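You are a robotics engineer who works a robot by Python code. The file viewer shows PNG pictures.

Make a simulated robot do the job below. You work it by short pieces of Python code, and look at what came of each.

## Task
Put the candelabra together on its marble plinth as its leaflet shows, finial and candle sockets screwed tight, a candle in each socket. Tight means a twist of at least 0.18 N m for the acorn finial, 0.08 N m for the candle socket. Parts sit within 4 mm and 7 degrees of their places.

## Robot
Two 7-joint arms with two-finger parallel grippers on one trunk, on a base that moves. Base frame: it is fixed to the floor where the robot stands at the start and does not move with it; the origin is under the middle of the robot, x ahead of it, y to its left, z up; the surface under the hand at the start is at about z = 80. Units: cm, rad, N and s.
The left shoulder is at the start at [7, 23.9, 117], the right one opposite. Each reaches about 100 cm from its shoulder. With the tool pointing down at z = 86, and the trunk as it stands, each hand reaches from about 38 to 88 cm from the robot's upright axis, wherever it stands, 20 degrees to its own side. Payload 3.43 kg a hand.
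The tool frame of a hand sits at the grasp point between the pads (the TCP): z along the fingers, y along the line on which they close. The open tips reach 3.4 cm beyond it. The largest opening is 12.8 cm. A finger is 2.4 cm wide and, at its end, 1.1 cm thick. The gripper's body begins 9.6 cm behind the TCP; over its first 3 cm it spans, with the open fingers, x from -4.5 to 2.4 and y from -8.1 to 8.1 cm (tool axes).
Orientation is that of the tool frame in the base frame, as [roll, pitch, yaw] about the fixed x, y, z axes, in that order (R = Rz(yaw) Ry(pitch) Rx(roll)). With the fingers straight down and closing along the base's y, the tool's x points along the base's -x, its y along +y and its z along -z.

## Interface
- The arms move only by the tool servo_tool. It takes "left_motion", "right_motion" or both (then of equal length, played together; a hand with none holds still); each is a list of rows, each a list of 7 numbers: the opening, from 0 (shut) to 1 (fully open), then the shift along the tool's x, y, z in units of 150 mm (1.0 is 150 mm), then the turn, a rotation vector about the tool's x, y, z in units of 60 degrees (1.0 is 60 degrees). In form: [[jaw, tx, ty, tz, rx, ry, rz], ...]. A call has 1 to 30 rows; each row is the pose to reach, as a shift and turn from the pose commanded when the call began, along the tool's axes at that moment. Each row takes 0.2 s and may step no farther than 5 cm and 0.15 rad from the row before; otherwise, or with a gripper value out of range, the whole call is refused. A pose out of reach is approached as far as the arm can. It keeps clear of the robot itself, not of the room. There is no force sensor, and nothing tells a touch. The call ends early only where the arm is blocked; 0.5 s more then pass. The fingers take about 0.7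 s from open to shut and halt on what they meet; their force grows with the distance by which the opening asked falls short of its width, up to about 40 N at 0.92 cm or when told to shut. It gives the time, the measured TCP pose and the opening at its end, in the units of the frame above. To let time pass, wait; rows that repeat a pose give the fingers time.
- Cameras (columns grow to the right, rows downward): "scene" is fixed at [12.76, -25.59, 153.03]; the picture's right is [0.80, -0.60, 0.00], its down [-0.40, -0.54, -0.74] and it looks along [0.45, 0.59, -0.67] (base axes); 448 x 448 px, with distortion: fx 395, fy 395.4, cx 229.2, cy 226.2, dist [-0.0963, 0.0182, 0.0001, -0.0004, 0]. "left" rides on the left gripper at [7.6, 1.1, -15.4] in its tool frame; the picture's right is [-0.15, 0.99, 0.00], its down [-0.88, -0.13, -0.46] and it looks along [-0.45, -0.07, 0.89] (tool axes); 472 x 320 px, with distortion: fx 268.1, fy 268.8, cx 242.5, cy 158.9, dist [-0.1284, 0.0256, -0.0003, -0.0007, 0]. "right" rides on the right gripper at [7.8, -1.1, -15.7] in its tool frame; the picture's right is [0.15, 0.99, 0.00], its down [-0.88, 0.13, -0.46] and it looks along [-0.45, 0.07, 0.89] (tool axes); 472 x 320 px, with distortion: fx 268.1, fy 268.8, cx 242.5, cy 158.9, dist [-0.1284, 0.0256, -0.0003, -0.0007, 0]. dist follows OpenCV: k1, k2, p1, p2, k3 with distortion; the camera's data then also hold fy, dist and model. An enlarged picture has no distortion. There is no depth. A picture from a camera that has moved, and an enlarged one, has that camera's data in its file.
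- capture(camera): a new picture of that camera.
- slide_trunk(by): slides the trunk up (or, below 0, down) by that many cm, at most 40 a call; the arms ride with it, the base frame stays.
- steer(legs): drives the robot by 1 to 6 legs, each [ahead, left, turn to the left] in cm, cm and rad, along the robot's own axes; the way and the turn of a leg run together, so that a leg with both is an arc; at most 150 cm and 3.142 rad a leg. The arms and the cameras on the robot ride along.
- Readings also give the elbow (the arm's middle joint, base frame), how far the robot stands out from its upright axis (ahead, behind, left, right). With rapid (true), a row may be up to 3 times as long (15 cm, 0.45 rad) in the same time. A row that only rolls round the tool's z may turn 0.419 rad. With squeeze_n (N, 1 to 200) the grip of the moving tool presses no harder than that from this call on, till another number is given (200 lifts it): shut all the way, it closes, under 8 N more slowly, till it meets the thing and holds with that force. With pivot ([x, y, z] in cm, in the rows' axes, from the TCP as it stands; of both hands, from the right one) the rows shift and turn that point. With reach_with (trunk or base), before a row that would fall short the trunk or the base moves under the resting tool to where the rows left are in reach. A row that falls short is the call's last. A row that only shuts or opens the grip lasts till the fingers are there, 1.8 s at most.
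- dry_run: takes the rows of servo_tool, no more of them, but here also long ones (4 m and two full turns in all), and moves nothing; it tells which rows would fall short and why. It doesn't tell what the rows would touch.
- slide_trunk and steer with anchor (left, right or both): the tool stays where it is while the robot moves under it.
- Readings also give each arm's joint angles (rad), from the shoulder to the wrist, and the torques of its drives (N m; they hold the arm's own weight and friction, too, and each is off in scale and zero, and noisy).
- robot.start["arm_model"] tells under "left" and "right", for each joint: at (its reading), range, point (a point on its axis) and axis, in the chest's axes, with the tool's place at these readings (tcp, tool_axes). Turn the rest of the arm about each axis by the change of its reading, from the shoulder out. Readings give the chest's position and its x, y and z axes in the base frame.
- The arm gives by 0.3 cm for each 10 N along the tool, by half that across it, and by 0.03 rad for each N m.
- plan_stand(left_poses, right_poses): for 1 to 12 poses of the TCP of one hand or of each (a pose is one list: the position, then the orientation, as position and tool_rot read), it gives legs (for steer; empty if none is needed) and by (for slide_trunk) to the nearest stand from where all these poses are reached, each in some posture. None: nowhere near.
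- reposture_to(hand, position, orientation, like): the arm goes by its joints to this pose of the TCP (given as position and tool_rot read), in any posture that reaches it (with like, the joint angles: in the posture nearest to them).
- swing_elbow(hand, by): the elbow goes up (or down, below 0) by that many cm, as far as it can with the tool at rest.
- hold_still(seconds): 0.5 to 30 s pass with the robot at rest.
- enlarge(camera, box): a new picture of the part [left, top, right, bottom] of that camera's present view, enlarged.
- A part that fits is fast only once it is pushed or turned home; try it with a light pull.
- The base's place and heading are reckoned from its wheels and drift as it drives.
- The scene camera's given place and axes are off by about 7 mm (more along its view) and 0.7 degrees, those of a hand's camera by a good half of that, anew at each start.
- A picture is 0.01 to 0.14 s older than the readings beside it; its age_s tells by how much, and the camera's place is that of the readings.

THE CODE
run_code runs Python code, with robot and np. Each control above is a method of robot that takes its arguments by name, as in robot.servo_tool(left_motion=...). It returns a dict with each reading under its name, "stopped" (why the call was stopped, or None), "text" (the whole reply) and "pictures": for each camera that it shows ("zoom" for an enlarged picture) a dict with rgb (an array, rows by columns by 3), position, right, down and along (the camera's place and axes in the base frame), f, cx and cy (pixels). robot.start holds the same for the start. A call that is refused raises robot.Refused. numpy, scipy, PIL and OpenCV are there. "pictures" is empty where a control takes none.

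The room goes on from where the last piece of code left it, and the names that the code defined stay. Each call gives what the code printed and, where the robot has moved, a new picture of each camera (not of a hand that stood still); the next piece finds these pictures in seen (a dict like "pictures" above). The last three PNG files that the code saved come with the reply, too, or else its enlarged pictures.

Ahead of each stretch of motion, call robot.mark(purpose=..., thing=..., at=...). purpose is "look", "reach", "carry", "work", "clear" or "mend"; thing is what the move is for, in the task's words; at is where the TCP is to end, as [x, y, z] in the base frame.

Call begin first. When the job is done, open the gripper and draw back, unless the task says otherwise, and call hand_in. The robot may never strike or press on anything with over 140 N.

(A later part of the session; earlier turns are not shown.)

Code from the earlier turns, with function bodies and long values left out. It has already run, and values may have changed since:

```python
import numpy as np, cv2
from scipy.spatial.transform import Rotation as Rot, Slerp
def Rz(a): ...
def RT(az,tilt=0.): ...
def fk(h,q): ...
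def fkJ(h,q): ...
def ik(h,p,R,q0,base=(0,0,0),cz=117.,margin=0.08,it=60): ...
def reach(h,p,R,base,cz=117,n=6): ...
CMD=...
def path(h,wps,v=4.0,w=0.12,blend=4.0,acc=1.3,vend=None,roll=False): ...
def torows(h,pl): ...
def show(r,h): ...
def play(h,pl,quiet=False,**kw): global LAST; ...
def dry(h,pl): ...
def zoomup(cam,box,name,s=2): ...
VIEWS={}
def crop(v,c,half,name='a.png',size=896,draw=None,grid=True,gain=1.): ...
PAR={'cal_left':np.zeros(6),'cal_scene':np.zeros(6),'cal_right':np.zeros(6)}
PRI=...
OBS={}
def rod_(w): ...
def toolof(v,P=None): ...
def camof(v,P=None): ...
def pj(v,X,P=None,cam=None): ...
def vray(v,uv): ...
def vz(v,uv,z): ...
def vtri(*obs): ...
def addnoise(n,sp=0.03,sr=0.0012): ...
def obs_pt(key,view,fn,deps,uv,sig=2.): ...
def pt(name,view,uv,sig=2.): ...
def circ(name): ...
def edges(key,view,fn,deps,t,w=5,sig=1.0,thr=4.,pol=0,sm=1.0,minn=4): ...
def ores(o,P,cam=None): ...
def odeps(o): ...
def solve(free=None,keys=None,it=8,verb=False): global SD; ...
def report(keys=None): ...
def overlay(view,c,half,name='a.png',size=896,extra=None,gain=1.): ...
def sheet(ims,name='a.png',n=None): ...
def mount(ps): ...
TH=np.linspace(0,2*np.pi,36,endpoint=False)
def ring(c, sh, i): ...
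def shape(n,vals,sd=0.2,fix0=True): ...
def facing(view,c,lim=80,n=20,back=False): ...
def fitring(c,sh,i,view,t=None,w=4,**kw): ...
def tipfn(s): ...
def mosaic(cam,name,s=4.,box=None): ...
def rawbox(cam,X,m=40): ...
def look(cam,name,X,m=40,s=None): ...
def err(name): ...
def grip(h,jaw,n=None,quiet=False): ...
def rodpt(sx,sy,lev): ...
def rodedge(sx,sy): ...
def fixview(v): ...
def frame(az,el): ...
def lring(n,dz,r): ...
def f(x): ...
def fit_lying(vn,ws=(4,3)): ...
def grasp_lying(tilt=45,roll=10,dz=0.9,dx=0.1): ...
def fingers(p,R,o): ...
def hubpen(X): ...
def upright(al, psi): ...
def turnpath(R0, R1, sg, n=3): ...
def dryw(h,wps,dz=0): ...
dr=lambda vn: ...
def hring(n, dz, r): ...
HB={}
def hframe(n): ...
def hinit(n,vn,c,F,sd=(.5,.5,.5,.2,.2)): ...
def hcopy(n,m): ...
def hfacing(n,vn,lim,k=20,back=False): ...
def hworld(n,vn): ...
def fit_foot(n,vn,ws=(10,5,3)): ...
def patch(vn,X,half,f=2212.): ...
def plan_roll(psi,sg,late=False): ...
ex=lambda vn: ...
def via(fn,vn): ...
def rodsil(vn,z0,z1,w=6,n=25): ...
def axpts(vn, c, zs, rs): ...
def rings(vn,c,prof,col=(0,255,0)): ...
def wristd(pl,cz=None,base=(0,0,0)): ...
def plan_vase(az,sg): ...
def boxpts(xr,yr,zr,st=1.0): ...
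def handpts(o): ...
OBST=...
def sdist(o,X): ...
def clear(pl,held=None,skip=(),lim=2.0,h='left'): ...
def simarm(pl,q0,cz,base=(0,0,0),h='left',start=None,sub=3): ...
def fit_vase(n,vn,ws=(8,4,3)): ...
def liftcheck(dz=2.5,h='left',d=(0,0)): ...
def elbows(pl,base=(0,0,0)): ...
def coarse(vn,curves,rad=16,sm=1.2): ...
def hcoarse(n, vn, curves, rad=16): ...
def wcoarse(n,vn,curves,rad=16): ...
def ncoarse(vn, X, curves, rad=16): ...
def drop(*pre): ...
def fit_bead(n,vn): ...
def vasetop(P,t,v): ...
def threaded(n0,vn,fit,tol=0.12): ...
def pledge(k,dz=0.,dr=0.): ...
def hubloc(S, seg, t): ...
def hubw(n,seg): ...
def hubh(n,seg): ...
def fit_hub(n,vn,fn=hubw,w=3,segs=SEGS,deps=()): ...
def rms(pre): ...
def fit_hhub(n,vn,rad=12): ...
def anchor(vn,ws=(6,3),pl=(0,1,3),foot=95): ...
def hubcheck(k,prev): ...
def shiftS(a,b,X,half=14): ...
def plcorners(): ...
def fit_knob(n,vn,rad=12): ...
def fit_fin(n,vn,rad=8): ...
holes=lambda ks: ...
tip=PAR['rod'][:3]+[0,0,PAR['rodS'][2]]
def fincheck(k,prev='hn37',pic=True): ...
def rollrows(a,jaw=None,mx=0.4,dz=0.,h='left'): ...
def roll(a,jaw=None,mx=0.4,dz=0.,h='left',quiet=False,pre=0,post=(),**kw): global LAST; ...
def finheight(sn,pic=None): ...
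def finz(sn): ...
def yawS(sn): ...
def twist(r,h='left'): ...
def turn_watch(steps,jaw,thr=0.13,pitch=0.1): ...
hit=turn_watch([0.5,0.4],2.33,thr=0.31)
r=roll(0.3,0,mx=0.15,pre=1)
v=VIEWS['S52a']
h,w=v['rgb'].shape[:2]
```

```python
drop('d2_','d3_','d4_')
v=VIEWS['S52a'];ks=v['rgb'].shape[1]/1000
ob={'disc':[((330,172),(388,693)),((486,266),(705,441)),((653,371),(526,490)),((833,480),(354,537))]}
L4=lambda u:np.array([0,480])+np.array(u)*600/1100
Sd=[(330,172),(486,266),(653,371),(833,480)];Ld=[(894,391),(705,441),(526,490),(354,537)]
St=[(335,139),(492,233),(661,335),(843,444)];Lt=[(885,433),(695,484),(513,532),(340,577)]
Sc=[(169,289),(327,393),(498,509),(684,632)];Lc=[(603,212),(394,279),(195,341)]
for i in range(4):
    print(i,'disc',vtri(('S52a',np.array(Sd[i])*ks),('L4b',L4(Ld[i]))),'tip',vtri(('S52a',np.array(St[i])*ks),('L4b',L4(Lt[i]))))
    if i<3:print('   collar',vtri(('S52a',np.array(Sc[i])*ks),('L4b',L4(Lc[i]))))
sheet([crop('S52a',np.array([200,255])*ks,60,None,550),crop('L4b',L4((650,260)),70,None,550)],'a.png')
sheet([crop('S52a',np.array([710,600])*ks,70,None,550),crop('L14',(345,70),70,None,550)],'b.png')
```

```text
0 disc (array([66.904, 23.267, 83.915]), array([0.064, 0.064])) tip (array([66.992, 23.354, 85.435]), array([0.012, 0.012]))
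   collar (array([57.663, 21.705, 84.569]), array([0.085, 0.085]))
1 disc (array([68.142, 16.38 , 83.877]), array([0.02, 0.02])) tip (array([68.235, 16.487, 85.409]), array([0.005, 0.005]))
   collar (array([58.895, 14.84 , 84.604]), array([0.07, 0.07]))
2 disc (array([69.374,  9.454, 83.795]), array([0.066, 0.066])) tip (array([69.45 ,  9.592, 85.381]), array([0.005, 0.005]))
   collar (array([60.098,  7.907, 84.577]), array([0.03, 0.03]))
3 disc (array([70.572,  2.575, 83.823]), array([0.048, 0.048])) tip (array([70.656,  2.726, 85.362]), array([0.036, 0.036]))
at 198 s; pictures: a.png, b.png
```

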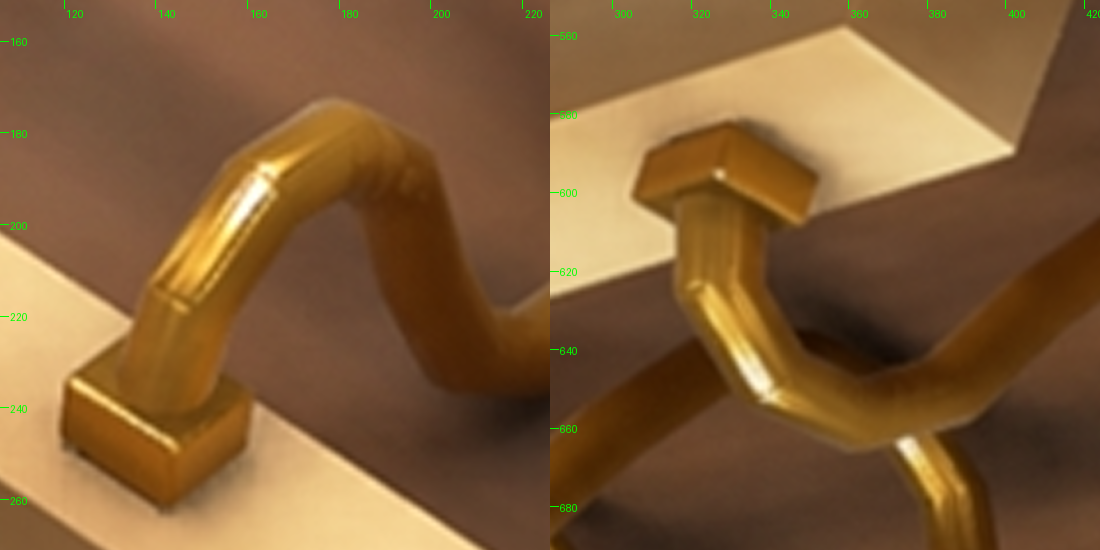

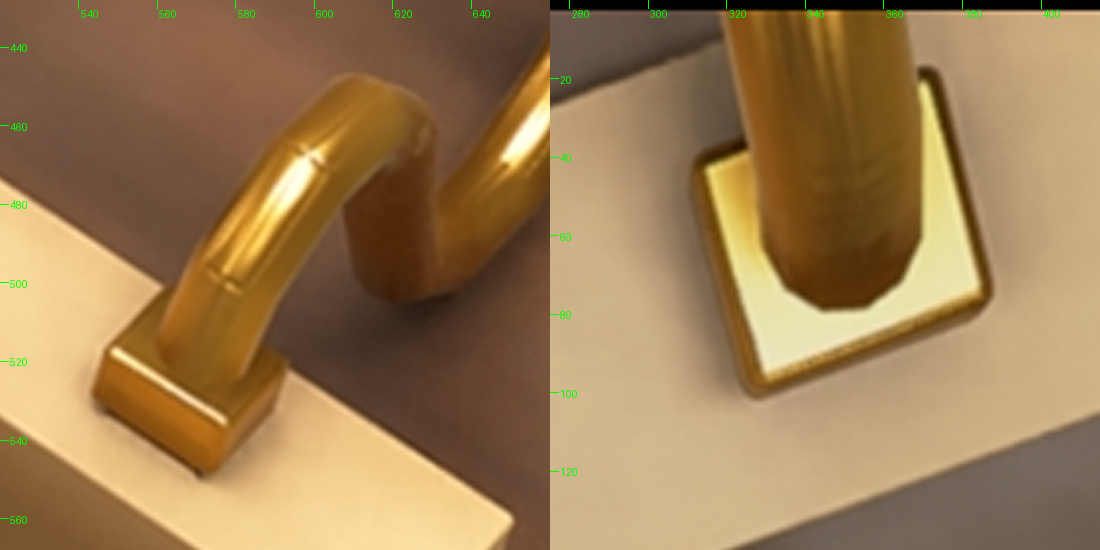

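```python
o=np.array([57.663,21.705,84.55]);ya=0.168;nrm=np.array([-np.sin(ya),np.cos(ya),0])
TUBE=[]
for u in [(601,222),(598,258),(625,303),(667,321),(712,307),(790,243),(830,240),(872,268),(900,320),(900,360)]:
    p_,d=vray('L4b',L4(u));X=p_+d*((o-p_)@nrm)/(d@nrm);TUBE.append(Rz(ya).T@(X-o))
TUBE=np.array(TUBE);print(TUBE[:,[0,2]].round(2).tolist())
# armS: collar half, collar height, span, disc z, disc r, stud tip z, tip r
PAR['armS']=np.array([0.7,0.7,9.4,-0.7,1.2,0.82,0.21]);PRI['armS']=(PAR['armS'].copy(),np.array([.05,.1,.1,.1,.1,.1,.04]))
def armloc(S,f,t):
    a,hc,L,zd,rd,zt,rt=S
    if f[0]=='disc':return np.stack([L+rd*np.cos(t),rd*np.sin(t),0*t+zd],1)
    if f[0]=='tip':return np.stack([L+rt*np.cos(t),rt*np.sin(t),0*t+zt],1)
    if f[0]=='ct':return np.stack([a+0*t,a*t,0*t-0.05],1)@Rz(f[1]*np.pi/2).T
    if f[0]=='cb':return np.stack([a+0*t,a*t,0*t-hc+0.03],1)@Rz(f[1]*np.pi/2).T
    if f[0]=='cv':return np.stack([a-0.03+0*t,a-0.03+0*t,-hc/2+t*hc/2],1)@Rz(f[1]*np.pi/2).T
def armw(n,f):return lambda P,t,v:P[n][:3]+armloc(P['armS'],f,t)@(Rz(P[n][3])@rod_([P[n][4],P[n][5],0])).T
def armh(n,f):
    def g(P,t,v):
        tp,tR=toolof(v,P);return (P[n][:3]+armloc(P['armS'],f,t)@(HB[n]@rod_(P[n][3:6])).T)@tR.T+tp
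    return g
def armdraw(vn,c,F,col=(0,255,0)):
    S=PAR['armS'];X=np.vstack([armloc(S,('disc',),TH),armloc(S,('tip',),TH[::3])]+[armloc(S,(k,j),np.linspace(-1,1,6)) for k in ('ct','cb') for j in range(4)]+[TUBE])
    return [(pj(vn,X@F.T+c),col)]
for i in range(4):
    n='arm%d'%i;PAR[n]=np.r_[o+i*np.array([1.215,-6.895,0]),ya,0,0];PRI[n]=(PAR[n].copy(),np.array([.2,.2,.1,.03,.01,.015]))
ims=[]
for i in range(4):
    n='arm%d'%i;ims.append(crop('S52a',pj('S52a',PAR[n][:3]+[4.5,0.8,0])[0],120,None,450,armdraw('S52a',PAR[n][:3],Rz(PAR[n][3]))))
sheet(ims,'a.png',2)
```

```text
[[-0.02, 0.26], [0.26, 1.24], [1.29, 1.94], [2.45, 1.7], [3.43, 0.54], [4.88, -2.79], [5.98, -3.75], [7.52, -3.85], [8.91, -2.88], [9.31, -1.66]]
at 198 s; pictures: a.png
```

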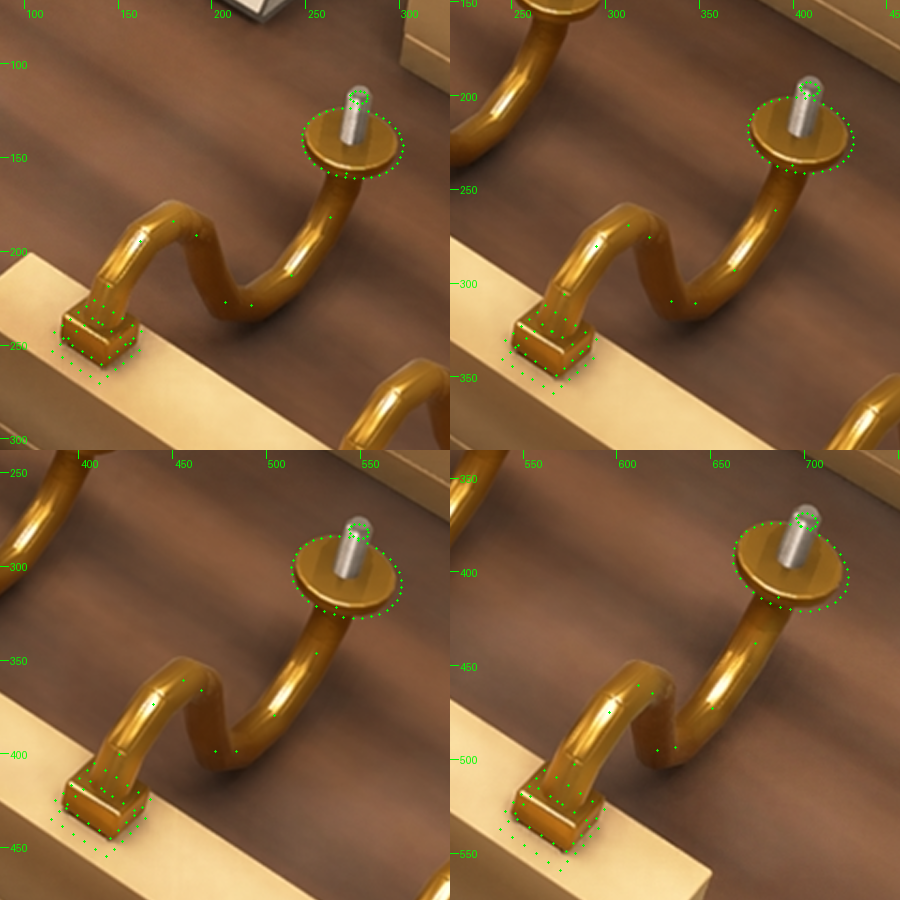

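```python
PAR['armS']=np.array([0.6,0.6,9.38,-0.72,1.1,0.8,0.21]);PRI['armS']=(PAR['armS'].copy(),np.array([.05,.1,.1,.1,.1,.1,.04]))
for i in range(4):
    n='arm%d'%i;PAR[n][:3]=np.array([57.72,21.78,84.62])+i*np.array([1.215,-6.885,0]);PRI[n]=(PAR[n].copy(),np.array([.2,.2,.1,.03,.01,.015]))
T5=np.linspace(-0.6,0.6,5)
for w_ in (3,2):
    for i in range(4):
        n='arm%d'%i
        edges(n+'_d','S52a',armw(n,('disc',)),[n,'armS'],facing('S52a',PAR[n][:3],95,20,True),w=w_,thr=2)
        edges(n+'_d','L4b',armw(n,('disc',)),[n,'armS'],facing('L4b',PAR[n][:3],90,20,True),w=w_,thr=2)
        for f in (('cb',2),('cb',3),('cv',1),('cv',3)):
            edges(n+'_%s%d'%f,'S52a',armw(n,f),[n,'armS'],T5,w=w_,thr=3,minn=3)
            if i<3:edges(n+'_%s%d'%f,'L4b',armw(n,f),[n,'armS'],T5,w=w_,thr=3,minn=3) if f[0]=='cb' else None
    solve(['arm0','arm1','arm2','arm3','armS'])
for i in range(4):print(PAR['arm%d'%i])
print(PAR['armS'],rms('arm'))
TUBE[:,2]-=0.07
c0,R0=CMD['left'][:2]
robot.mark(purpose='clear',thing='acorn finial',at=list(c0+[0,0,6]))
r=play('left',[(c0,R0,2.7),(c0,R0,4.2)],quiet=True)
OBST['finOn']=('c',40.39,59.53,1.42,102,106.95)
def armgrasp(n):
    F=Rz(PAR[n][3]);return PAR[n][:3]+F@[2.0,0,-0.15+3.4],RT(np.degrees(PAR[n][3]))
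g,RA=armgrasp('arm0');pre=g+[0,0,4.5]
pl=path('left',[(c0+[0,0,6],R0,4.2,2.2),((48,47,110),RT(270),4),((56,30,100),RT(335),3.5),(pre+[0,0.3,1.5],RA,3.4,3),(pre,RA,3.4,2)],acc=1.1,w=0.14)
cl=clear(pl);print(wristd(pl));elbows(pl);d=dry('left',pl+[(g,RA,3)])
if 'every row' in d['text'] and cl.get('finOn',(9,))[0]>0.4:
    robot.mark(purpose='reach',thing='candelabra arm',at=list(g))
    r=play('left',pl)
    c=PAR['arm0'][:3];look('left','L53',[c,c+[9.3,1.6,0],PAR['arm1'][:3],PAR['arm1'][:3]+[9.3,1.6,0]],45)
    v=VIEWS['L53'];h,w=v['rgb'].shape[:2];crop(v,(w/2,h/2),(w/2,h/2),'a.png',1000,armdraw('L53',c,Rz(PAR['arm0'][3]))+armdraw('L53',PAR['arm1'][:3],Rz(PAR['arm1'][3])))
    look('scene','S53',[tip+[0,0,4],tip-[0,0,8]],15);crop('S53',pj('S53',tip-[0,0,1])[0],120,'b.png',500)
```

```text
[57.746 21.695 84.664  0.174  0.     0.001]
[58.942 14.929 84.665  0.162 -0.002  0.001]
[60.205  8.043 84.624  0.164  0.002  0.001]
[61.416  1.147 84.66   0.164 -0.     0.003]
[ 0.617  0.562  9.265 -0.625  1.088  0.8    0.21 ] (241, np.float64(0.31))
clearance {'rod': (1.44, 0), 'knobOn': (0.82, 0), 'finOn': (0.44, 3)}
(np.float64(47.1), np.float64(54.0))
elbow z 107.0 end [ 37.3  45.7 107. ] q end [ 0.924  0.598 -0.909  1.757  1.083 -1.887  1.076] max err 0.02
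27 rows: every row is in reach
left t 204.8 pos [59.76 21.9  92.42] err [ 0.044 -0.142  0.006] rot err [ 0.004 -0.002 -0.002] open 3.48 stopped None
   q [1.063, 0.67, -1.131, 1.787, 1.201, -1.751, 1.168] tau [23.66, 6.14, 10.09, 0.65, -0.22, -0.26, -0.04] elbow [38.57, 48.21, 111.35] chest [0.49, -0.15, 127.46]
L53 tcp [59.676 21.988 92.418] e [-0.039 -0.054  0.004] [ 0.004  0.    -0.002] open 3.48
at 205 s; pictures: scene, left, a.png, b.png
```

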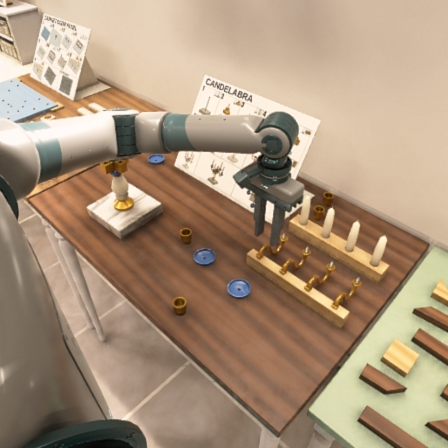

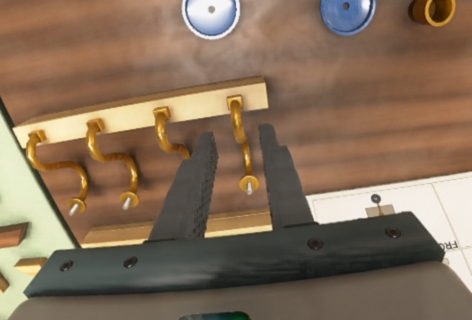

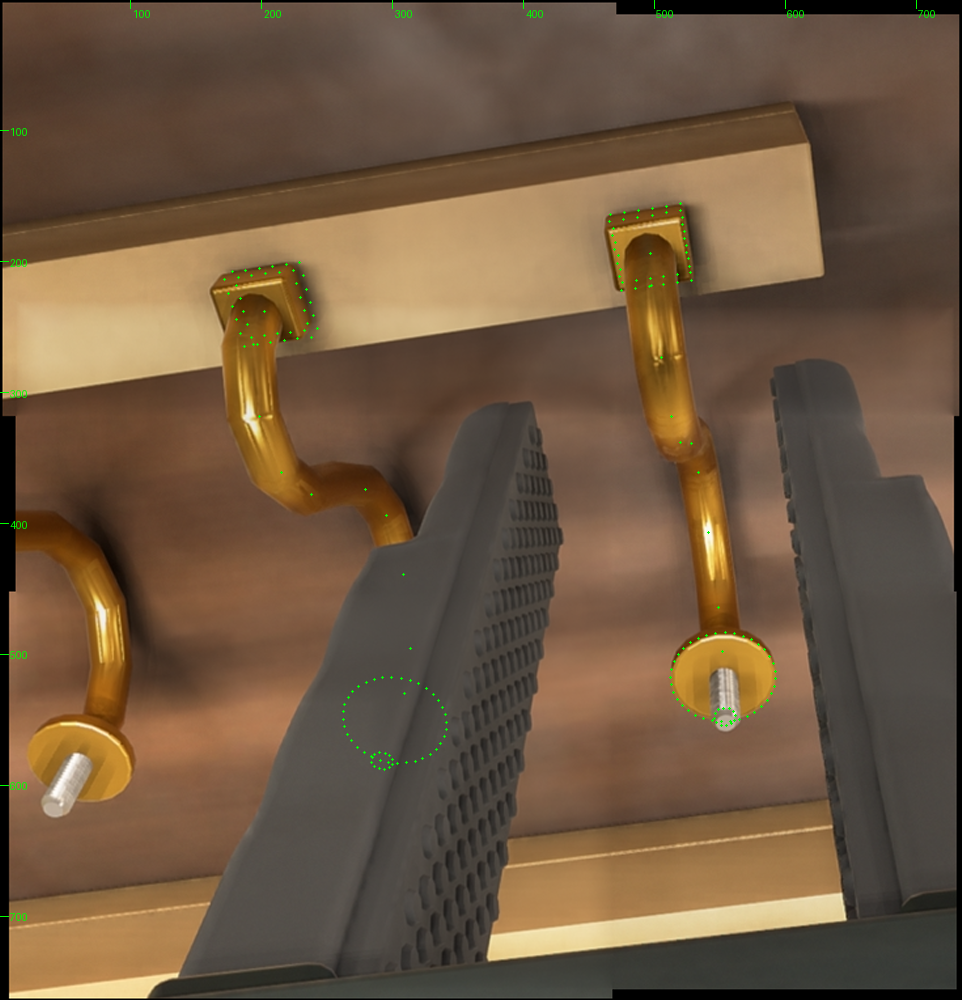

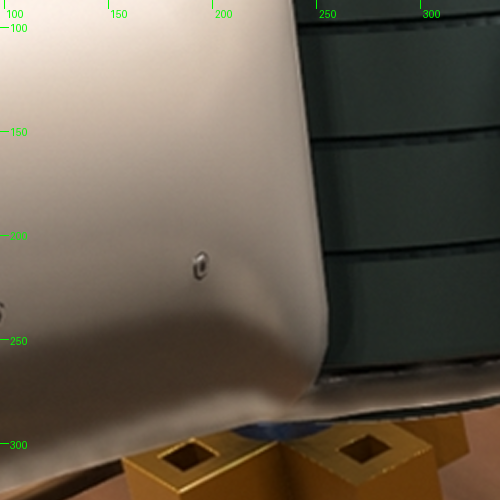

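```python
r=robot.swing_elbow(hand='left',by=24);LAST=r;show(r,'left')
def armclear(pl,base=(0,0,0),q0=None,start=None):
    o=simarm(pl,LAST['left_joint angles'] if q0 is None else q0,LAST['chest position'][2],base,start=start);best=(99,None,None)
    for i,(q,e_,pts) in enumerate(o):
        X=np.vstack([np.linspace(pts[2],pts[3],8),np.linspace(pts[3],pts[5],10)])
        for n,ob_ in OBST.items():
            d=sdist(ob_,X).min()-7.0
            if d<best[0]:best=(round(float(d),1),n,i)
    E=np.array([x[2][3] for x in o]);print('arm clearance',best,'elbow zmin',E[:,2].min().round(1),'end',E[-1].round(1),'q end',o[-1][0].round(2),'err',round(max(x[1] for x in o),2));return best[0],o
look('scene','S54',[tip+[0,0,4],PAR['rod'][:3]]+plcorners(),12);print(yawS('S54'),finz('S54'))
c=PAR['arm0'][:3];look('left','L54',[c,c+[9.3,1.6,0]],45)
sheet([crop('S54',pj('S54',tip-[0,0,3])[0],140,None,500),crop('L54',pj('L54',c)[0],60,None,500,armdraw('L54',c,Rz(PAR['arm0'][3])))])
```

```text
left t 207.4 pos [59.69 21.96 92.47] err [-0.026 -0.082  0.056] rot err [ 0.004 -0.002 -0.002] open 3.48 stopped None
   q [1.84, 0.574, -2.304, 1.785, 1.691, -0.96, 1.264] tau [24.94, 0.47, 9.85, -3.92, -0.23, -0.33, -0.03] elbow [43.6, 45.2, 135.44] chest [0.51, -0.14, 127.49]
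S54 finial bottom z 102.072 [40.398 59.53 ] (16, np.float64(0.59))
[array([-0.03, -0.06], dtype=float32), array([-0.26, -0.05], dtype=float32), array([-0.34, -0.21], dtype=float32)] 102.07170411634424
L54 tcp [59.683 22.    92.409] e [-0.033 -0.042 -0.005] [ 0.004 -0.    -0.002] open 3.48
at 207 s; pictures: scene, a.png
```

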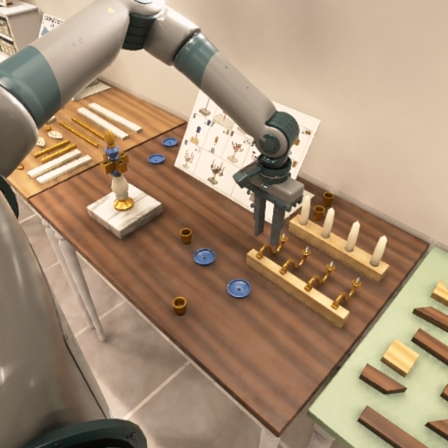

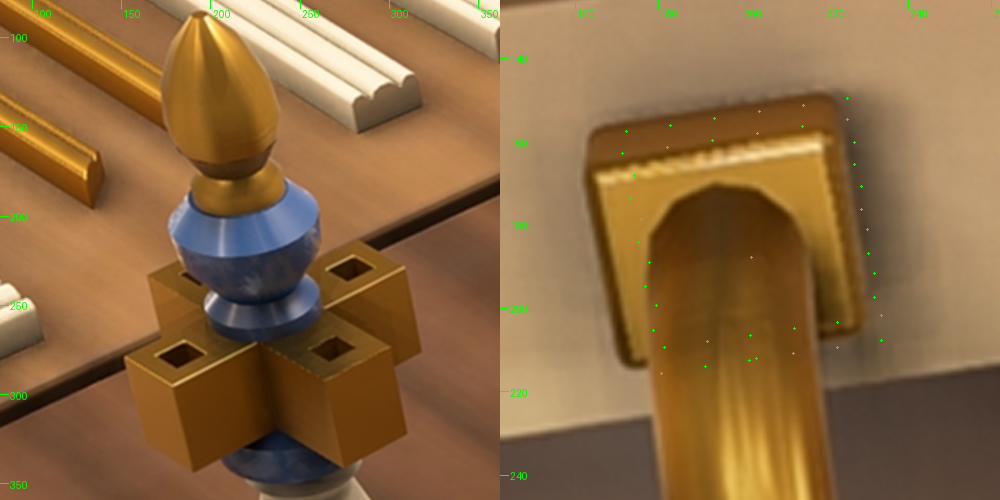

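```python
def armcurves(fn,n,disc=True):
    cv={'cb2':(fn(n,('cb',2)),np.linspace(-0.75,0.75,9)),'ct1':(fn(n,('ct',1)),np.linspace(-0.3,0.75,7)),'ct3':(fn(n,('ct',3)),np.linspace(-0.75,0.3,7))}
    if disc: cv['d']=(fn(n,('disc',)),np.radians(np.r_[np.linspace(25,110,10),np.linspace(-110,-25,10)]))
    return cv
def fit_rack(n,vn,free=None):
    cv=armcurves(armw,n);d=ncoarse(vn,PAR[n][:3],list(cv.values()),14)
    for w_ in (4,2.5):
        for k,(fn,t) in cv.items():edges(n+'_'+k,vn,fn,[n,'armS'],t,w=w_,thr=2,minn=3)
        solve(free or ['n_'+vn,n])
    print(d,PAR[n],PAR['n_'+vn],rms(n+'_'))
fit_rack('arm0','L53',['n_L53','arm0','armS']);fit_rack('arm0','L54',['n_L54','arm0','armS']);print(PAR['armS'])
c=PAR['arm0'][:3]
im1=[overlay('L54',c,50,None,400),overlay('L54',c+[9.2,1.6,-0.6],60,None,400)]
g,RA=armgrasp('arm0');e,eR=err('L54');print(e)
r=play('left',path('left',[(g-e,RA,2.4)],v=1.5,acc=0.6),quiet=True)
r=grip('left',0)
look('left','L55',[c,c+[9.3,1.6,0]],45)
sheet(im1+[crop('L55',pj('L55',c+[2,0.3,0])[0],160,None,400,armdraw('L55',c,Rz(PAR['arm0'][3])),gain=1.3)])
```

```text
[-2. -1.] [57.745 21.677 84.674  0.178  0.001  0.002] [-0.002  0.027  0.035  0.    -0.    -0.001] (110, np.float64(0.2))
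[-6. -2.] [57.745 21.675 84.676  0.178  0.002  0.002] [ 0.03   0.132  0.033  0.001 -0.    -0.001] (153, np.float64(0.21))
[ 0.618  0.563  9.266 -0.613  1.076  0.8    0.21 ]
[-0.003  0.09   0.028]
left t 209.4 pos [59.91 22.   87.91] err [0.193 0.061 0.012] rot err [0.003 0.002 0.002] open 0.81 stopped None
   q [1.665, 0.606, -2.169, 1.737, 1.557, -1.025, 1.292] tau [24.67, 0.22, 10.03, -2.78, -0.09, -0.06, 0.06] elbow [44.0, 46.36, 129.02] chest [0.5, -0.09, 127.6]
L55 tcp [59.852 21.896 87.897] e [ 0.135 -0.043 -0.002] [0.004 0.002 0.002] open 0.81
at 209 s; pictures: scene, left, a.png
```

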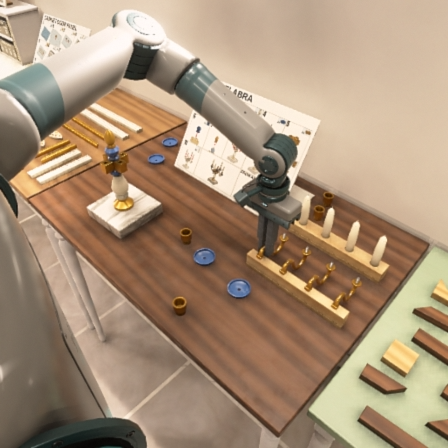

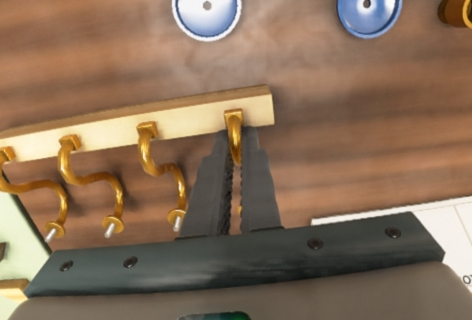

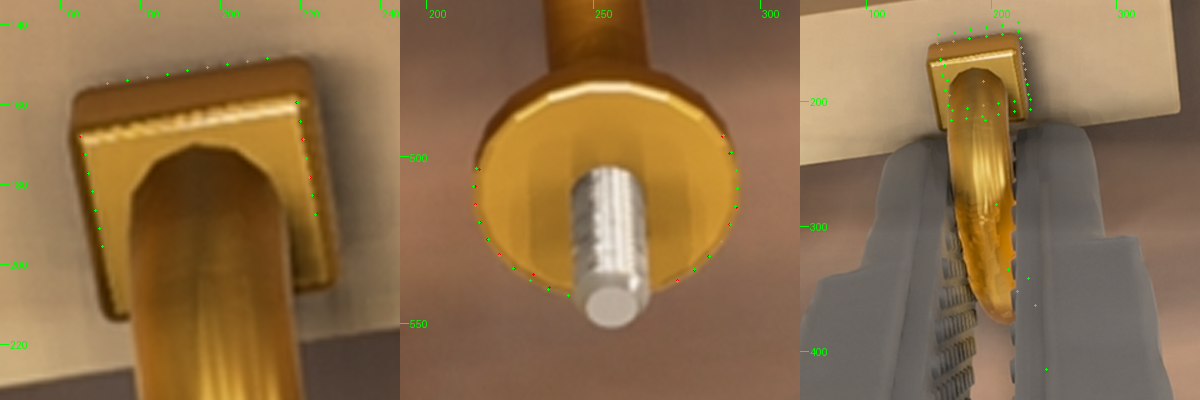

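```python
robot.mark(purpose='carry',thing='candelabra arm',at=[44.9,60.6,102.5])
c0=CMD['left'][0].copy()
r=play('left',path('left',[(c0+[-0.05,0.03,5.5],None,None,1.2)],acc=0.4))
c=PAR['arm0'][:3]+[0,0,5.5]
look('left','L56',[c,c+[9.3,1.6,0]],45);look('scene','S56',[c,c+[9.3,1.6,0],c-[0,0,6]],15)
sheet([crop('L56',pj('L56',c-[0,0,1])[0],110,None,550,armdraw('L56',c,Rz(PAR['arm0'][3])),gain=1.3),crop('S56',pj('S56',c+[4,0.7,-1.5])[0],130,None,550,armdraw('S56',c,Rz(PAR['arm0'][3])),gain=1.3)])
print(shiftS('S52a','S56',np.array([57,24,84]),20))
```

```text
left t 211.4 pos [59.7  22.01 93.38] err [ 0.033  0.041 -0.018] rot err [0.003 0.004 0.002] open 0.81 stopped None
   q [1.758, 0.637, -2.143, 1.789, 1.627, -1.093, 1.274] tau [25.17, 0.25, 10.84, -3.32, -0.29, -0.39, -0.01] elbow [42.93, 47.25, 132.75] chest [0.5, -0.1, 127.61]
L56 tcp [59.714 22.031 93.315] e [ 0.047  0.062 -0.084] [0.002 0.004 0.002] open 0.81
[-0.49  0.67]
at 211 s; pictures: scene, left, a.png
```

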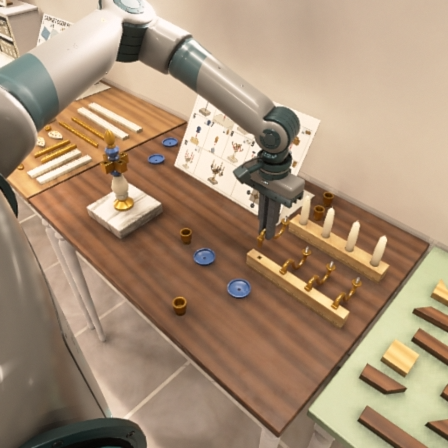

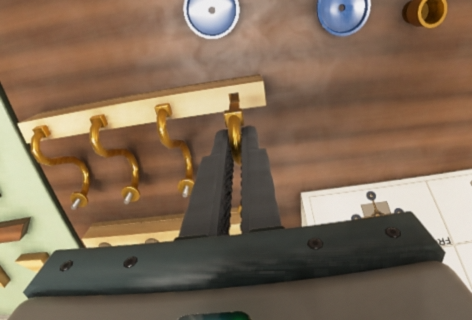

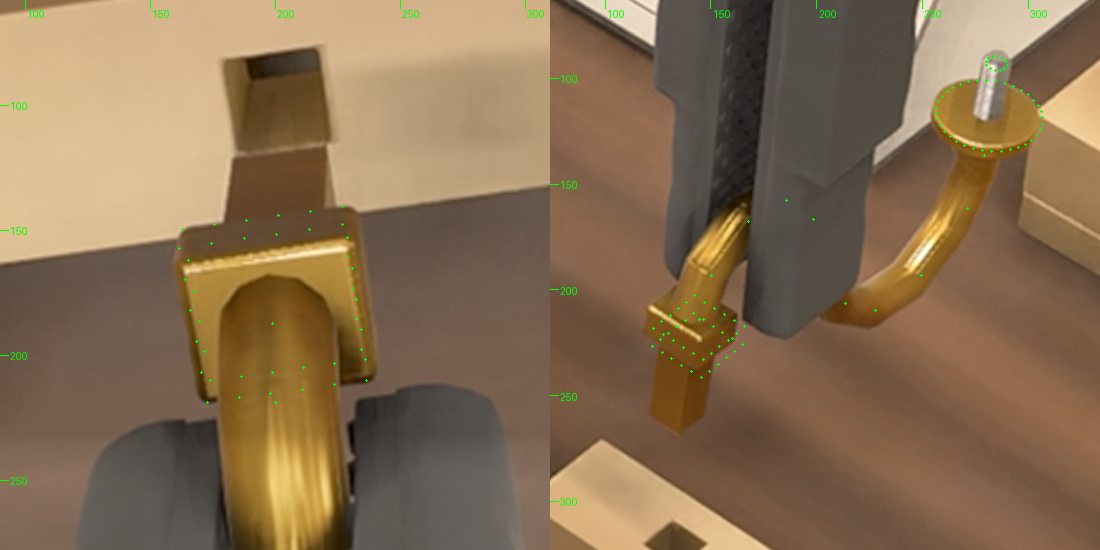

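```python
PAR['pegS']=np.array([0.39,-2.8]);PRI['pegS']=(PAR['pegS'].copy(),np.array([.03,.3]))
def pegh(n,f):
    def g(P,t,v):
        a,zb=P['pegS']
        X=np.stack([a+0*t,a*t,0*t+zb],1) if f[0]=='pb' else np.stack([a+0*t,a+0*t,zb+t],1)
        tp,tR=toolof(v,P);return (P[n][:3]+X@Rz(f[1]*np.pi/2).T@(HB[n]@rod_(P[n][3:6])).T)@tR.T+tp
    return g
def pegcurves(n,vn,cam,L=1.5):
    c,F=hworld(n,vn);d=F.T@(camof(cam)[0]-(c+F@[0,0,-2.3]));cv={}
    for k in range(4):
        if d@(Rz(k*np.pi/2)@[1,0,0])>0.25*np.hypot(d[0],d[1]):cv['pb%d'%k]=(via(pegh(n,('pb',k)),vn),np.linspace(-0.7,0.7,7))
    ks=sorted(range(4),key=lambda k:np.cross(d,Rz(k*np.pi/2)@[1,1,0])[2]/np.linalg.norm((d-0.39*Rz(k*np.pi/2)@[1,1,0])[:2]))
    for k in (ks[0],ks[-1]):cv['pv%d'%k]=(via(pegh(n,('pv',k)),vn),np.linspace(0.2,L,8))
    return cv
def fit_harm(n,vn,sn=None,free=None,ws=(5,3,2),disc=True,hand=True,L=1.4):
    for w_ in ws:
        if hand:
            for k,(fn,t) in pegcurves(n,vn,vn,1.2).items():edges(n+'_'+k,vn,fn,[n,'pegS'],t,w=w_+1,thr=2,minn=3)
        for f,t in ((('ct',1),np.linspace(-0.3,0.75,7)),(('ct',3),np.linspace(-0.75,0.3,7))):edges(n+'_%s%d'%f,vn,armh(n,f),[n,'armS'],t,w=w_,thr=2,minn=3,sig=1.5)
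        edges(n+'_tb',vn,tubebase(n),[n,'tubeS'],np.pi+np.radians(np.linspace(-60,60,11)),w=w_+1,thr=2)
        if sn:
            for k,(fn,t) in pegcurves(n,vn,sn,L).items():edges(n+'_'+k,sn,fn,[n,'pegS','n_'+vn],t,w=w_,thr=1.5,minn=3)
            if disc:
                c,F=hworld(n,vn);d=F.T@(camof(sn)[0]-c-F@[9.3,0,0])
                edges(n+'_d',sn,via(armh(n,('disc',)),vn),[n,'armS','n_'+vn],np.arctan2(d[1],d[0])+np.pi+np.radians(np.r_[np.linspace(-95,-25,9),np.linspace(25,95,9)]),w=w_,thr=2)
        solve(free or [n])
    print(n,PAR[n],rms(n+'_'))
PAR['tubeS']=np.array([0.42,0.0]);PRI['tubeS']=(PAR['tubeS'].copy(),np.array([.05,.1]))
def tubebase(n):
    def g(P,t,v):
        r_,x0=P['tubeS'];X=np.stack([x0+r_*np.cos(t),r_*np.sin(t),0*t],1)
        tp,tR=toolof(v,P);return (P[n][:3]+X@(HB[n]@rod_(P[n][3:6])).T)@tR.T+tp
    return g
hinit('ha56','L56',PAR['arm0'][:3]+[0.02,0.06,5.45],Rz(PAR['arm0'][3]),(.2,.1,.1,.015,.015,.015))
fit_harm('ha56','L56','S56',['ha56','pegS','tubeS','n_L56'])
print(PAR['pegS'],PAR['tubeS'],PAR['n_L56'],hworld('ha56','L56'));report([k for k in OBS if k[0].startswith('ha56')])
c=hworld('ha56','L56')[0]
sheet([overlay('L56',c-[0,0,1],70,None,550,gain=1.3),overlay('S56',c-[0,0,1.5],45,None,550,gain=1.3)])
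```

```text
ha56 [ 1.893  0.011  3.074  0.019  0.003 -0.006] (83, np.float64(0.4))
[ 0.453 -2.608] [ 0.434 -0.017] [-0.131  0.097 -0.014  0.     0.    -0.   ] (array([57.705, 21.807, 90.234]), array([[ 0.985, -0.171,  0.007],
       [ 0.171,  0.985, -0.019],
       [-0.004,  0.02 ,  1.   ]]))
ha56_pv0/L56 n8 1.56; ha56_pv2/L56 n8 0.35; ha56_ct1/L56 n7 0.48; ha56_ct3/L56 n7 0.49; ha56_tb/L56 n11 0.17; ha56_pb2/S56 n7 0.36; ha56_d/S56 n18 0.27; ha56_pb1/L56 n6 2.01; ha56_pv1/S56 n8 0.25; ha56_pv3/S56 n3 0.60
at 211 s; pictures: a.png
```

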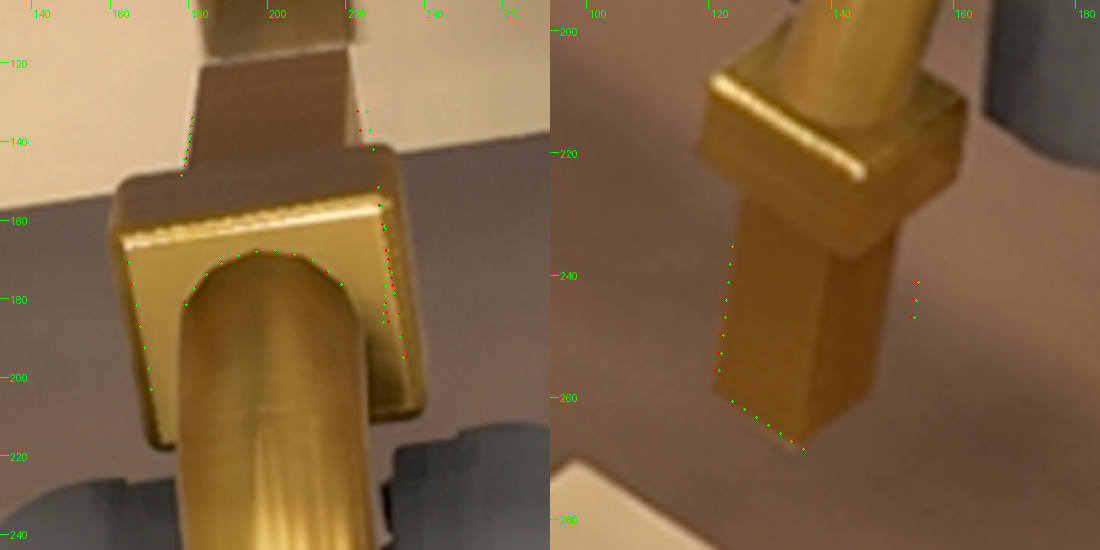

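```python
drop('ha56');PAR['n_L56']=np.zeros(6);PAR['pegS']=np.array([0.39,-2.9]);PRI['pegS']=(PAR['pegS'].copy(),np.array([.02,.3]))
hinit('ha56','L56',PAR['arm0'][:3]+[0.02,0.06,5.45],Rz(PAR['arm0'][3]),(.2,.1,.1,.015,.015,.015))
def pegcorner(n,vn,k):return lambda P,v:pegh(n,('pv',k))(P,np.zeros(1),VIEWS[vn])[0]
for vn,k,uv in (('L56',2,(183,121)),('L56',1,(220,117)),('S56',1,(120.5,258)),('S56',2,(135,268.5)),('S56',3,(146.5,258.5))):
    obs_pt('ha56_c%d'%k,vn,pegcorner('ha56','L56',k),['ha56','pegS','n_L56'],uv,0.7)
edges('ha56_tb','L56',tubebase('ha56'),['ha56','tubeS'],np.pi+np.radians(np.linspace(-60,60,11)),w=5,thr=2)
solve(['ha56','pegS','n_L56']);print(PAR['ha56'],PAR['pegS'],PAR['n_L56'])
def pegcurves(n,vn,cam,L=1.5):
    c,F=hworld(n,vn);d=F.T@(camof(cam)[0]-(c+F@[0,0,-2.3]));cv={}
    for k in range(4):
        if d@(Rz(k*np.pi/2)@[1,0,0])>0.4*np.hypot(d[0],d[1]):cv['pb%d'%k]=(via(pegh(n,('pb',k)),vn),np.linspace(-0.7,0.7,7))
    ks=sorted(range(4),key=lambda k:np.cross(d,Rz(k*np.pi/2)@[1,1,0])[2]/np.linalg.norm((d-0.39*Rz(k*np.pi/2)@[1,1,0])[:2]))
    if cam==vn:ks=[1,2]
    for k in (ks[0],ks[-1]):cv['pv%d'%k]=(via(pegh(n,('pv',k)),vn),np.linspace(0.2,L,8))
    return cv
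fit_harm('ha56','L56','S56',['ha56','pegS','tubeS','n_L56'],ws=(2,2))
print(PAR['pegS'],PAR['tubeS'],PAR['n_L56'],hworld('ha56','L56'));report([k for k in OBS if k[0].startswith('ha56')])
c=hworld('ha56','L56')[0]
sheet([overlay('L56',c-[0,0,1],70,None,550,gain=1.3),overlay('S56',c-[0,0,1.5],45,None,550,gain=1.3)])
```

```text
[ 2.062  0.114  2.959 -0.016  0.044 -0.005] [ 0.391 -2.692] [-0.03   0.13   0.073  0.     0.    -0.   ]
ha56 [ 2.18   0.097  3.097 -0.006  0.016 -0.002] (88, np.float64(0.49))
[ 0.396 -2.397] [0.41  0.136] [-0.034  0.061  0.017  0.     0.     0.   ] (array([57.504, 21.804, 90.244]), array([[ 0.984, -0.175,  0.015],
       [ 0.175,  0.985,  0.008],
       [-0.017, -0.006,  1.   ]]))
ha56_c2/L56 n2 0.60; ha56_c1/L56 n2 1.23; ha56_c1/S56 n2 0.59; ha56_c2/S56 n2 0.49; ha56_c3/S56 n2 0.94; ha56_tb/L56 n8 1.34; ha56_pb2/L56 n7 0.08; ha56_pv1/L56 n8 1.22; ha56_pv2/L56 n8 0.62; ha56_ct1/L56 n7 0.19; ha56_pb2/S56 n7 0.32; ha56_pb3/S56 n7 0.37; ha56_pv1/S56 n8 1.37; ha56_pv3/S56 n8 0.77; ha56_d/S56 n10 0.87
at 211 s; pictures: a.png
```

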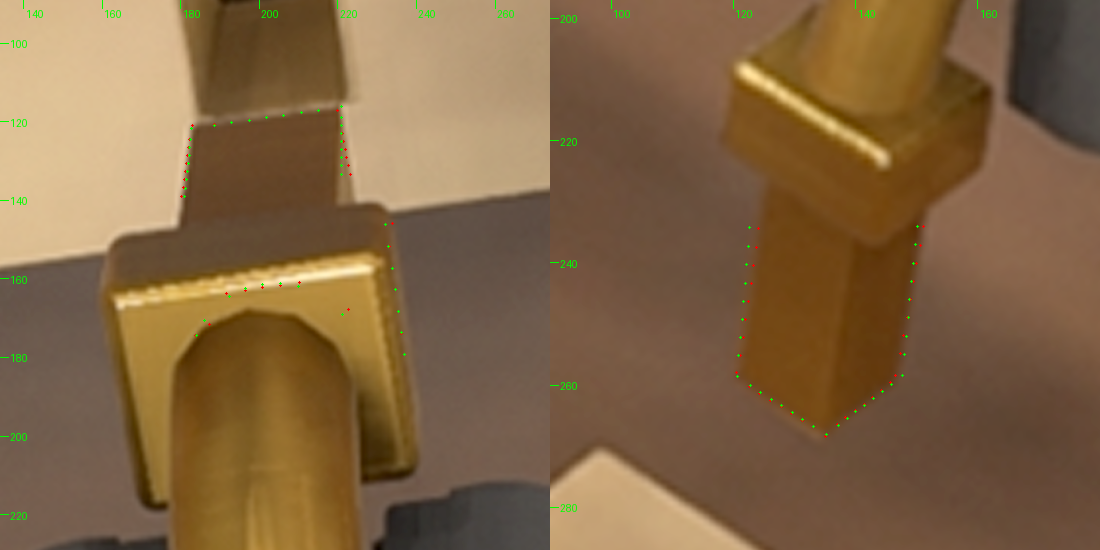

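```python
drop('ha56');PAR['n_L56']=np.zeros(6);PAR['pegS']=np.array([0.39,-2.7]);PRI['pegS']=(PAR['pegS'].copy(),np.array([.015,.3]))
PAR['colS']=np.array([0.6,0.68,-0.58]);PRI['colS']=(PAR['colS'].copy(),np.array([.03,.03,.05]))
hinit('ha56','L56',PAR['arm0'][:3]+[0.02,0.06,5.45],Rz(PAR['arm0'][3]),(.3,.1,.15,.03,.08,.02))
def hpt(n,vn,loc):
    def g(P,v):
        tp,tR=toolof(VIEWS[vn],P);return tp+tR@(P[n][:3]+HB[n]@rod_(P[n][3:6])@loc(P))
    return g
def wpt(n,loc):return lambda P,v:P[n][:3]+Rz(P[n][3])@rod_([P[n][4],P[n][5],0])@loc(P)
ctop=lambda sx,sy:(lambda P:np.array([sx*P['colS'][0],sy*P['colS'][0],0]))
cbot=lambda sx,sy:(lambda P:np.array([sx*(P['colS'][1]-0.02),sy*(P['colS'][1]-0.02),P['colS'][2]]))
stip=lambda P:np.array([P['armS'][2],0,P['armS'][5]])
for vn,k,uv in (('L56',2,(183,121)),('L56',1,(220,117)),('S56',1,(120.5,258)),('S56',2,(135,268.5)),('S56',3,(146.5,258.5))):
    obs_pt('ha56_c%d'%k,vn,pegcorner('ha56','L56',k),['ha56','pegS','n_L56'],uv,0.7)
for i,(vn,loc,uv) in enumerate((('L56',ctop(-1,-1),(163.5,167.5)),('L56',ctop(-1,1),(229,157.5)),('L56',ctop(1,-1),(172.5,216.5)),('L56',ctop(1,1),(236,208)),
   ('S56',cbot(-1,1),(118.3,219.5)),('S56',cbot(-1,-1),(143,236.5)),('S56',cbot(1,-1),(160.5,222)),('S56',stip,(285.3,90.3)))):
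    obs_pt('ha56_k%d'%i,vn,hpt('ha56','L56',loc),['ha56','colS','armS','n_L56'],uv,0.8)
drop('arm0_cb','arm0_ct','arm0_cv','arm1_c','arm2_c','arm3_c')
for i,(vn,loc,uv) in enumerate((('L54',ctop(-1,-1),(165.5,169)),('L54',ctop(-1,1),(219.5,161)),('L54',ctop(1,-1),(173.5,212)),('L54',ctop(1,1),(225.5,204.5)),('L54',stip,(254.8,544.5)),
   ('S52a',cbot(-1,1),(119.7,247.5)),('S52a',cbot(-1,-1),(142,262)),('S52a',cbot(1,-1),(160,248.5)),('S52a',stip,np.array([335.5,139])*ks))):
    obs_pt('arm0_k%d'%i,vn,wpt('arm0',loc),['arm0','colS','armS'],uv,0.8)
fr=['ha56','pegS','colS','armS','n_L56','n_L54','n_L53','arm0','arm1','arm2','arm3']
solve(fr)
for w_ in (4,2):
    c,F=hworld('ha56','L56');d=F.T@(camof('S56')[0]-c-F@[9.3,0,0])
    edges('ha56_d','S56',via(armh('ha56',('disc',)),'L56'),['ha56','armS','n_L56'],np.arctan2(d[1],d[0])+np.pi+np.radians(np.r_[np.linspace(-95,-25,9),np.linspace(25,95,9)]),w=w_,thr=2)
    solve(fr)
for n in fr[:8]:print(n,PAR[n],SD[n])
report([k for k in OBS if k[0].startswith(('ha56','arm0'))])
sheet([overlay('L56',c-[0,0,1],70,None,400,gain=1.3),overlay('S56',c-[0,0,1.5],45,None,400,gain=1.3),overlay('S56',c+F@[9.3,0,0],45,None,400,gain=1.3),overlay('L54',PAR['arm0'][:3],50,None,400),overlay('S52a',PAR['arm0'][:3],40,None,400),overlay('S52a',PAR['arm0'][:3]+[9.2,1.6,0],40,None,400)],'a.png',3)
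```

```text
ha56 [ 2.075  0.026  2.762  0.018  0.048 -0.009] [0.026 0.01  0.077 0.004 0.005 0.003]
pegS [ 0.389 -2.8  ] [0.007 0.035]
colS [ 0.56   0.637 -0.637] [0.005 0.01  0.031]
armS [ 0.6    0.6    9.337 -0.514  1.078  0.968  0.21 ] [0.05  0.1   0.026 0.051 0.005 0.048 0.04 ]
n_L56 [-0.034  0.079  0.053  0.001 -0.    -0.   ] [0.033 0.048 0.053 0.001 0.001 0.001]
n_L54 [-0.014  0.104  0.07   0.001 -0.001 -0.   ] [0.03  0.02  0.045 0.001 0.001 0.001]
n_L53 [ 0.015  0.003  0.024  0.    -0.     0.   ] [0.038 0.021 0.05  0.001 0.001 0.001]
arm0 [57.714 21.655 84.871  0.177  0.006  0.033] [0.022 0.02  0.044 0.002 0.007 0.006]
arm0_d/S52a n19 0.35; arm0_d/L4b n19 0.29; arm0_d/L53 n20 0.19; arm0_d/L54 n20 0.49; ha56_c2/L56 n2 0.65; ha56_c1/L56 n2 0.56; ha56_c1/S56 n2 0.58; ha56_c2/S56 n2 0.48; ha56_c3/S56 n2 1.03; ha56_k0/L56 n2 4.97; ha56_k1/L56 n2 4.80; ha56_k2/L56 n2 3.20; ha56_k3/L56 n2 3.84; ha56_k4/S56 n2 0.52; ha56_k5/S56 n2 1.82; ha56_k6/S56 n2 1.02; ha56_k7/S56 n2 0.28; arm0_k0/L54 n2 3.37; arm0_k1/L54 n2 3.86; arm0_k2/L54 n2 3.17; arm0_k3/L54 n2 2.34; arm0_k4/L54 n2 1.04; arm0_k5/S52a n2 0.21; arm0_k6/S52a n2 0.56; arm0_k7/S52a n2 1.00; arm0_k8/S52a n2 0.56; ha56_d/S56 n17 0.24
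at 211 s; pictures: a.png
```

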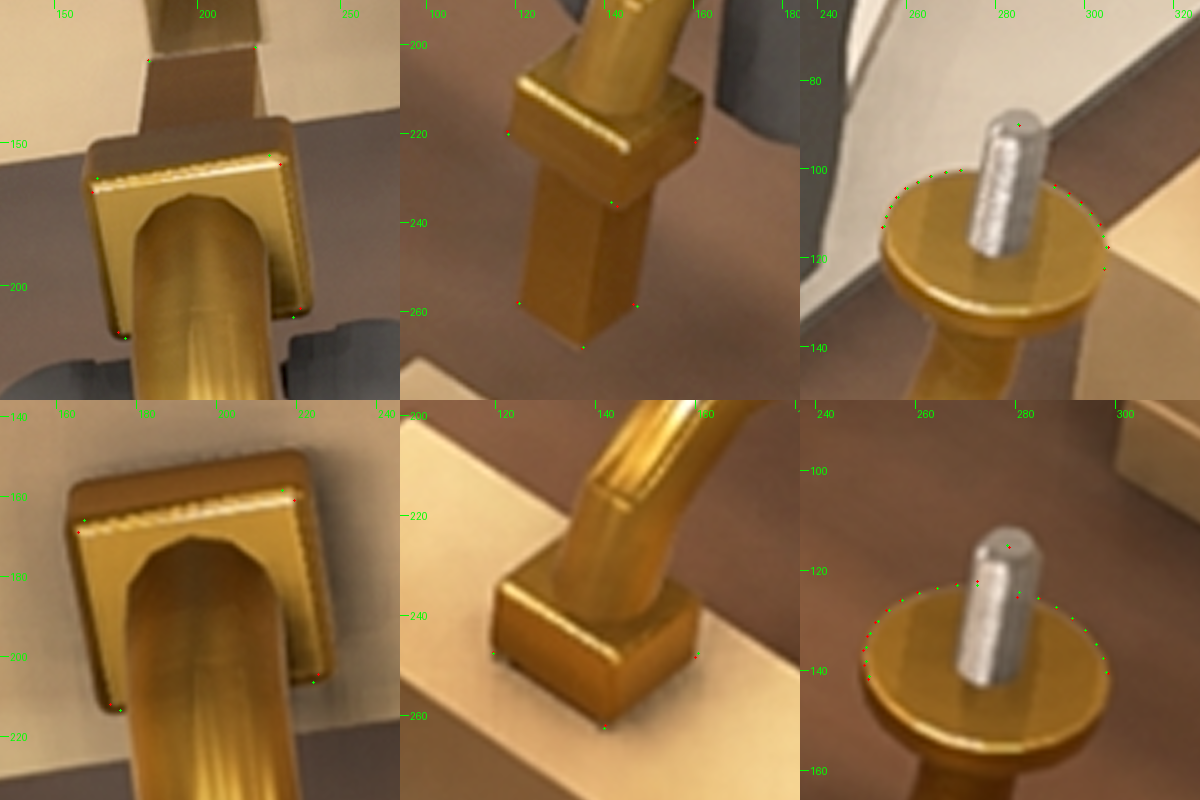

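```python
PAR['colS']=np.array([0.5,0.62,-0.6,0.08]);PRI['colS']=(PAR['colS'].copy(),np.array([.1,.1,.06,.03]))
ctop=lambda sx,sy:(lambda P:np.array([sx*P['colS'][0],sy*P['colS'][1],0]))
cbot=lambda sx,sy:(lambda P:np.array([sx*(P['colS'][0]+P['colS'][3]-0.02),sy*(P['colS'][1]+P['colS'][3]-0.02),P['colS'][2]]))
for i,(vn,loc,uv) in enumerate((('L56',ctop(-1,-1),(163.5,167.5)),('L56',ctop(-1,1),(229,157.5)),('L56',ctop(1,-1),(172.5,216.5)),('L56',ctop(1,1),(236,208)),
   ('S56',cbot(-1,1),(118.3,219.5)),('S56',cbot(-1,-1),(143,236.5)),('S56',cbot(1,-1),(160.5,222)),('S56',stip,(285.3,90.3)))):
    obs_pt('ha56_k%d'%i,vn,hpt('ha56','L56',loc),['ha56','colS','armS','n_L56'],uv,0.8)
for i,(vn,loc,uv) in enumerate((('L54',ctop(-1,-1),(165.5,169)),('L54',ctop(-1,1),(219.5,161)),('L54',ctop(1,-1),(173.5,212)),('L54',ctop(1,1),(225.5,204.5)),('L54',stip,(254.8,544.5)),
   ('S52a',cbot(-1,1),(119.7,247.5)),('S52a',cbot(-1,-1),(142,262)),('S52a',cbot(1,-1),(160,248.5)),('S52a',stip,np.array([335.5,139])*ks))):
    obs_pt('arm0_k%d'%i,vn,wpt('arm0',loc),['arm0','colS','armS'],uv,0.8)
for i in range(4):PRI['arm%d'%i][1][5]=0.04
PRI['armS'][1][3]=0.4;PRI['armS'][1][5]=0.4
# the peg's side edges
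for k,(fn,t) in pegcurves('ha56','L56','S56',1.4).items():edges('ha56_'+k,'S56',fn,['ha56','pegS','n_L56'],t,w=2,thr=1.5,minn=3)
edges('ha56_pv2','L56',pegh('ha56',('pv',2)),['ha56','pegS'],np.linspace(0.1,1.4,10),w=2,thr=2)
edges('ha56_pb2','L56',pegh('ha56',('pb',2)),['ha56','pegS'],np.linspace(-.7,.7,10),w=2,thr=2)
solve(fr,it=15)
for n in fr[:8]:print(n,PAR[n],SD[n])
report([k for k in OBS if k[0].startswith(('ha56','arm0'))])
c,F=hworld('ha56','L56');print(c,Rot.from_matrix(F).as_rotvec(),'peg bottom in tool',PAR['ha56'][:3]+hframe('ha56')@[0,0,PAR['pegS'][1]])
sheet([overlay('L56',c-[0,0,1],70,None,400,gain=1.3),overlay('S56',c-[0,0,1.5],45,None,400,gain=1.3),overlay('S56',c+F@[9.3,0,0],45,None,400,gain=1.3)],'a.png',3)
```

```text
ha56 [ 2.049  0.028  2.804  0.015  0.063 -0.009] [0.026 0.009 0.077 0.004 0.006 0.003]
pegS [ 0.389 -2.741] [0.005 0.04 ]
colS [ 0.507  0.605 -0.623  0.071] [0.006 0.006 0.034 0.011]
armS [ 0.6    0.6    9.331 -0.306  1.077  1.145  0.21 ] [0.05  0.1   0.027 0.085 0.005 0.076 0.04 ]
n_L56 [-0.045  0.089  0.041  0.    -0.    -0.   ] [0.032 0.047 0.053 0.001 0.001 0.001]
n_L54 [-0.015  0.115  0.07   0.001 -0.001 -0.   ] [0.03  0.02  0.045 0.001 0.001 0.001]
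n_L53 [ 0.013  0.008  0.022  0.    -0.     0.   ] [0.038 0.021 0.05  0.001 0.001 0.001]
arm0 [57.723 21.668 84.84   0.177  0.005  0.051] [0.023 0.019 0.048 0.002 0.007 0.007]
arm0_d/S52a n19 0.22; arm0_d/L4b n19 0.36; arm0_d/L53 n20 0.16; arm0_d/L54 n20 0.45; ha56_c2/L56 n2 0.54; ha56_c1/L56 n2 0.31; ha56_c1/S56 n2 0.31; ha56_c2/S56 n2 0.47; ha56_c3/S56 n2 0.85; ha56_k0/L56 n2 1.02; ha56_k1/L56 n2 0.46; ha56_k2/L56 n2 0.12; ha56_k3/L56 n2 0.42; ha56_k4/S56 n2 0.22; ha56_k5/S56 n2 0.67; ha56_k6/S56 n2 0.79; ha56_k7/S56 n2 0.35; arm0_k0/L54 n2 0.23; arm0_k1/L54 n2 0.41; arm0_k2/L54 n2 0.41; arm0_k3/L54 n2 0.78; arm0_k4/L54 n2 0.92; arm0_k5/S52a n2 0.81; arm0_k6/S52a n2 1.33; arm0_k7/S52a n2 0.70; arm0_k8/S52a n2 0.50; ha56_d/S56 n17 0.22; ha56_pb2/S56 n7 0.32; ha56_pb3/S56 n7 0.15; ha56_pv1/S56 n8 0.23; ha56_pv3/S56 n8 0.19; ha56_pv2/L56 n10 0.15; ha56_pb2/L56 n10 0.11
[57.637 21.787 90.559] [0.01  0.064 0.168] peg bottom in tool [2.211 0.062 5.539]
at 211 s; pictures: a.png
```

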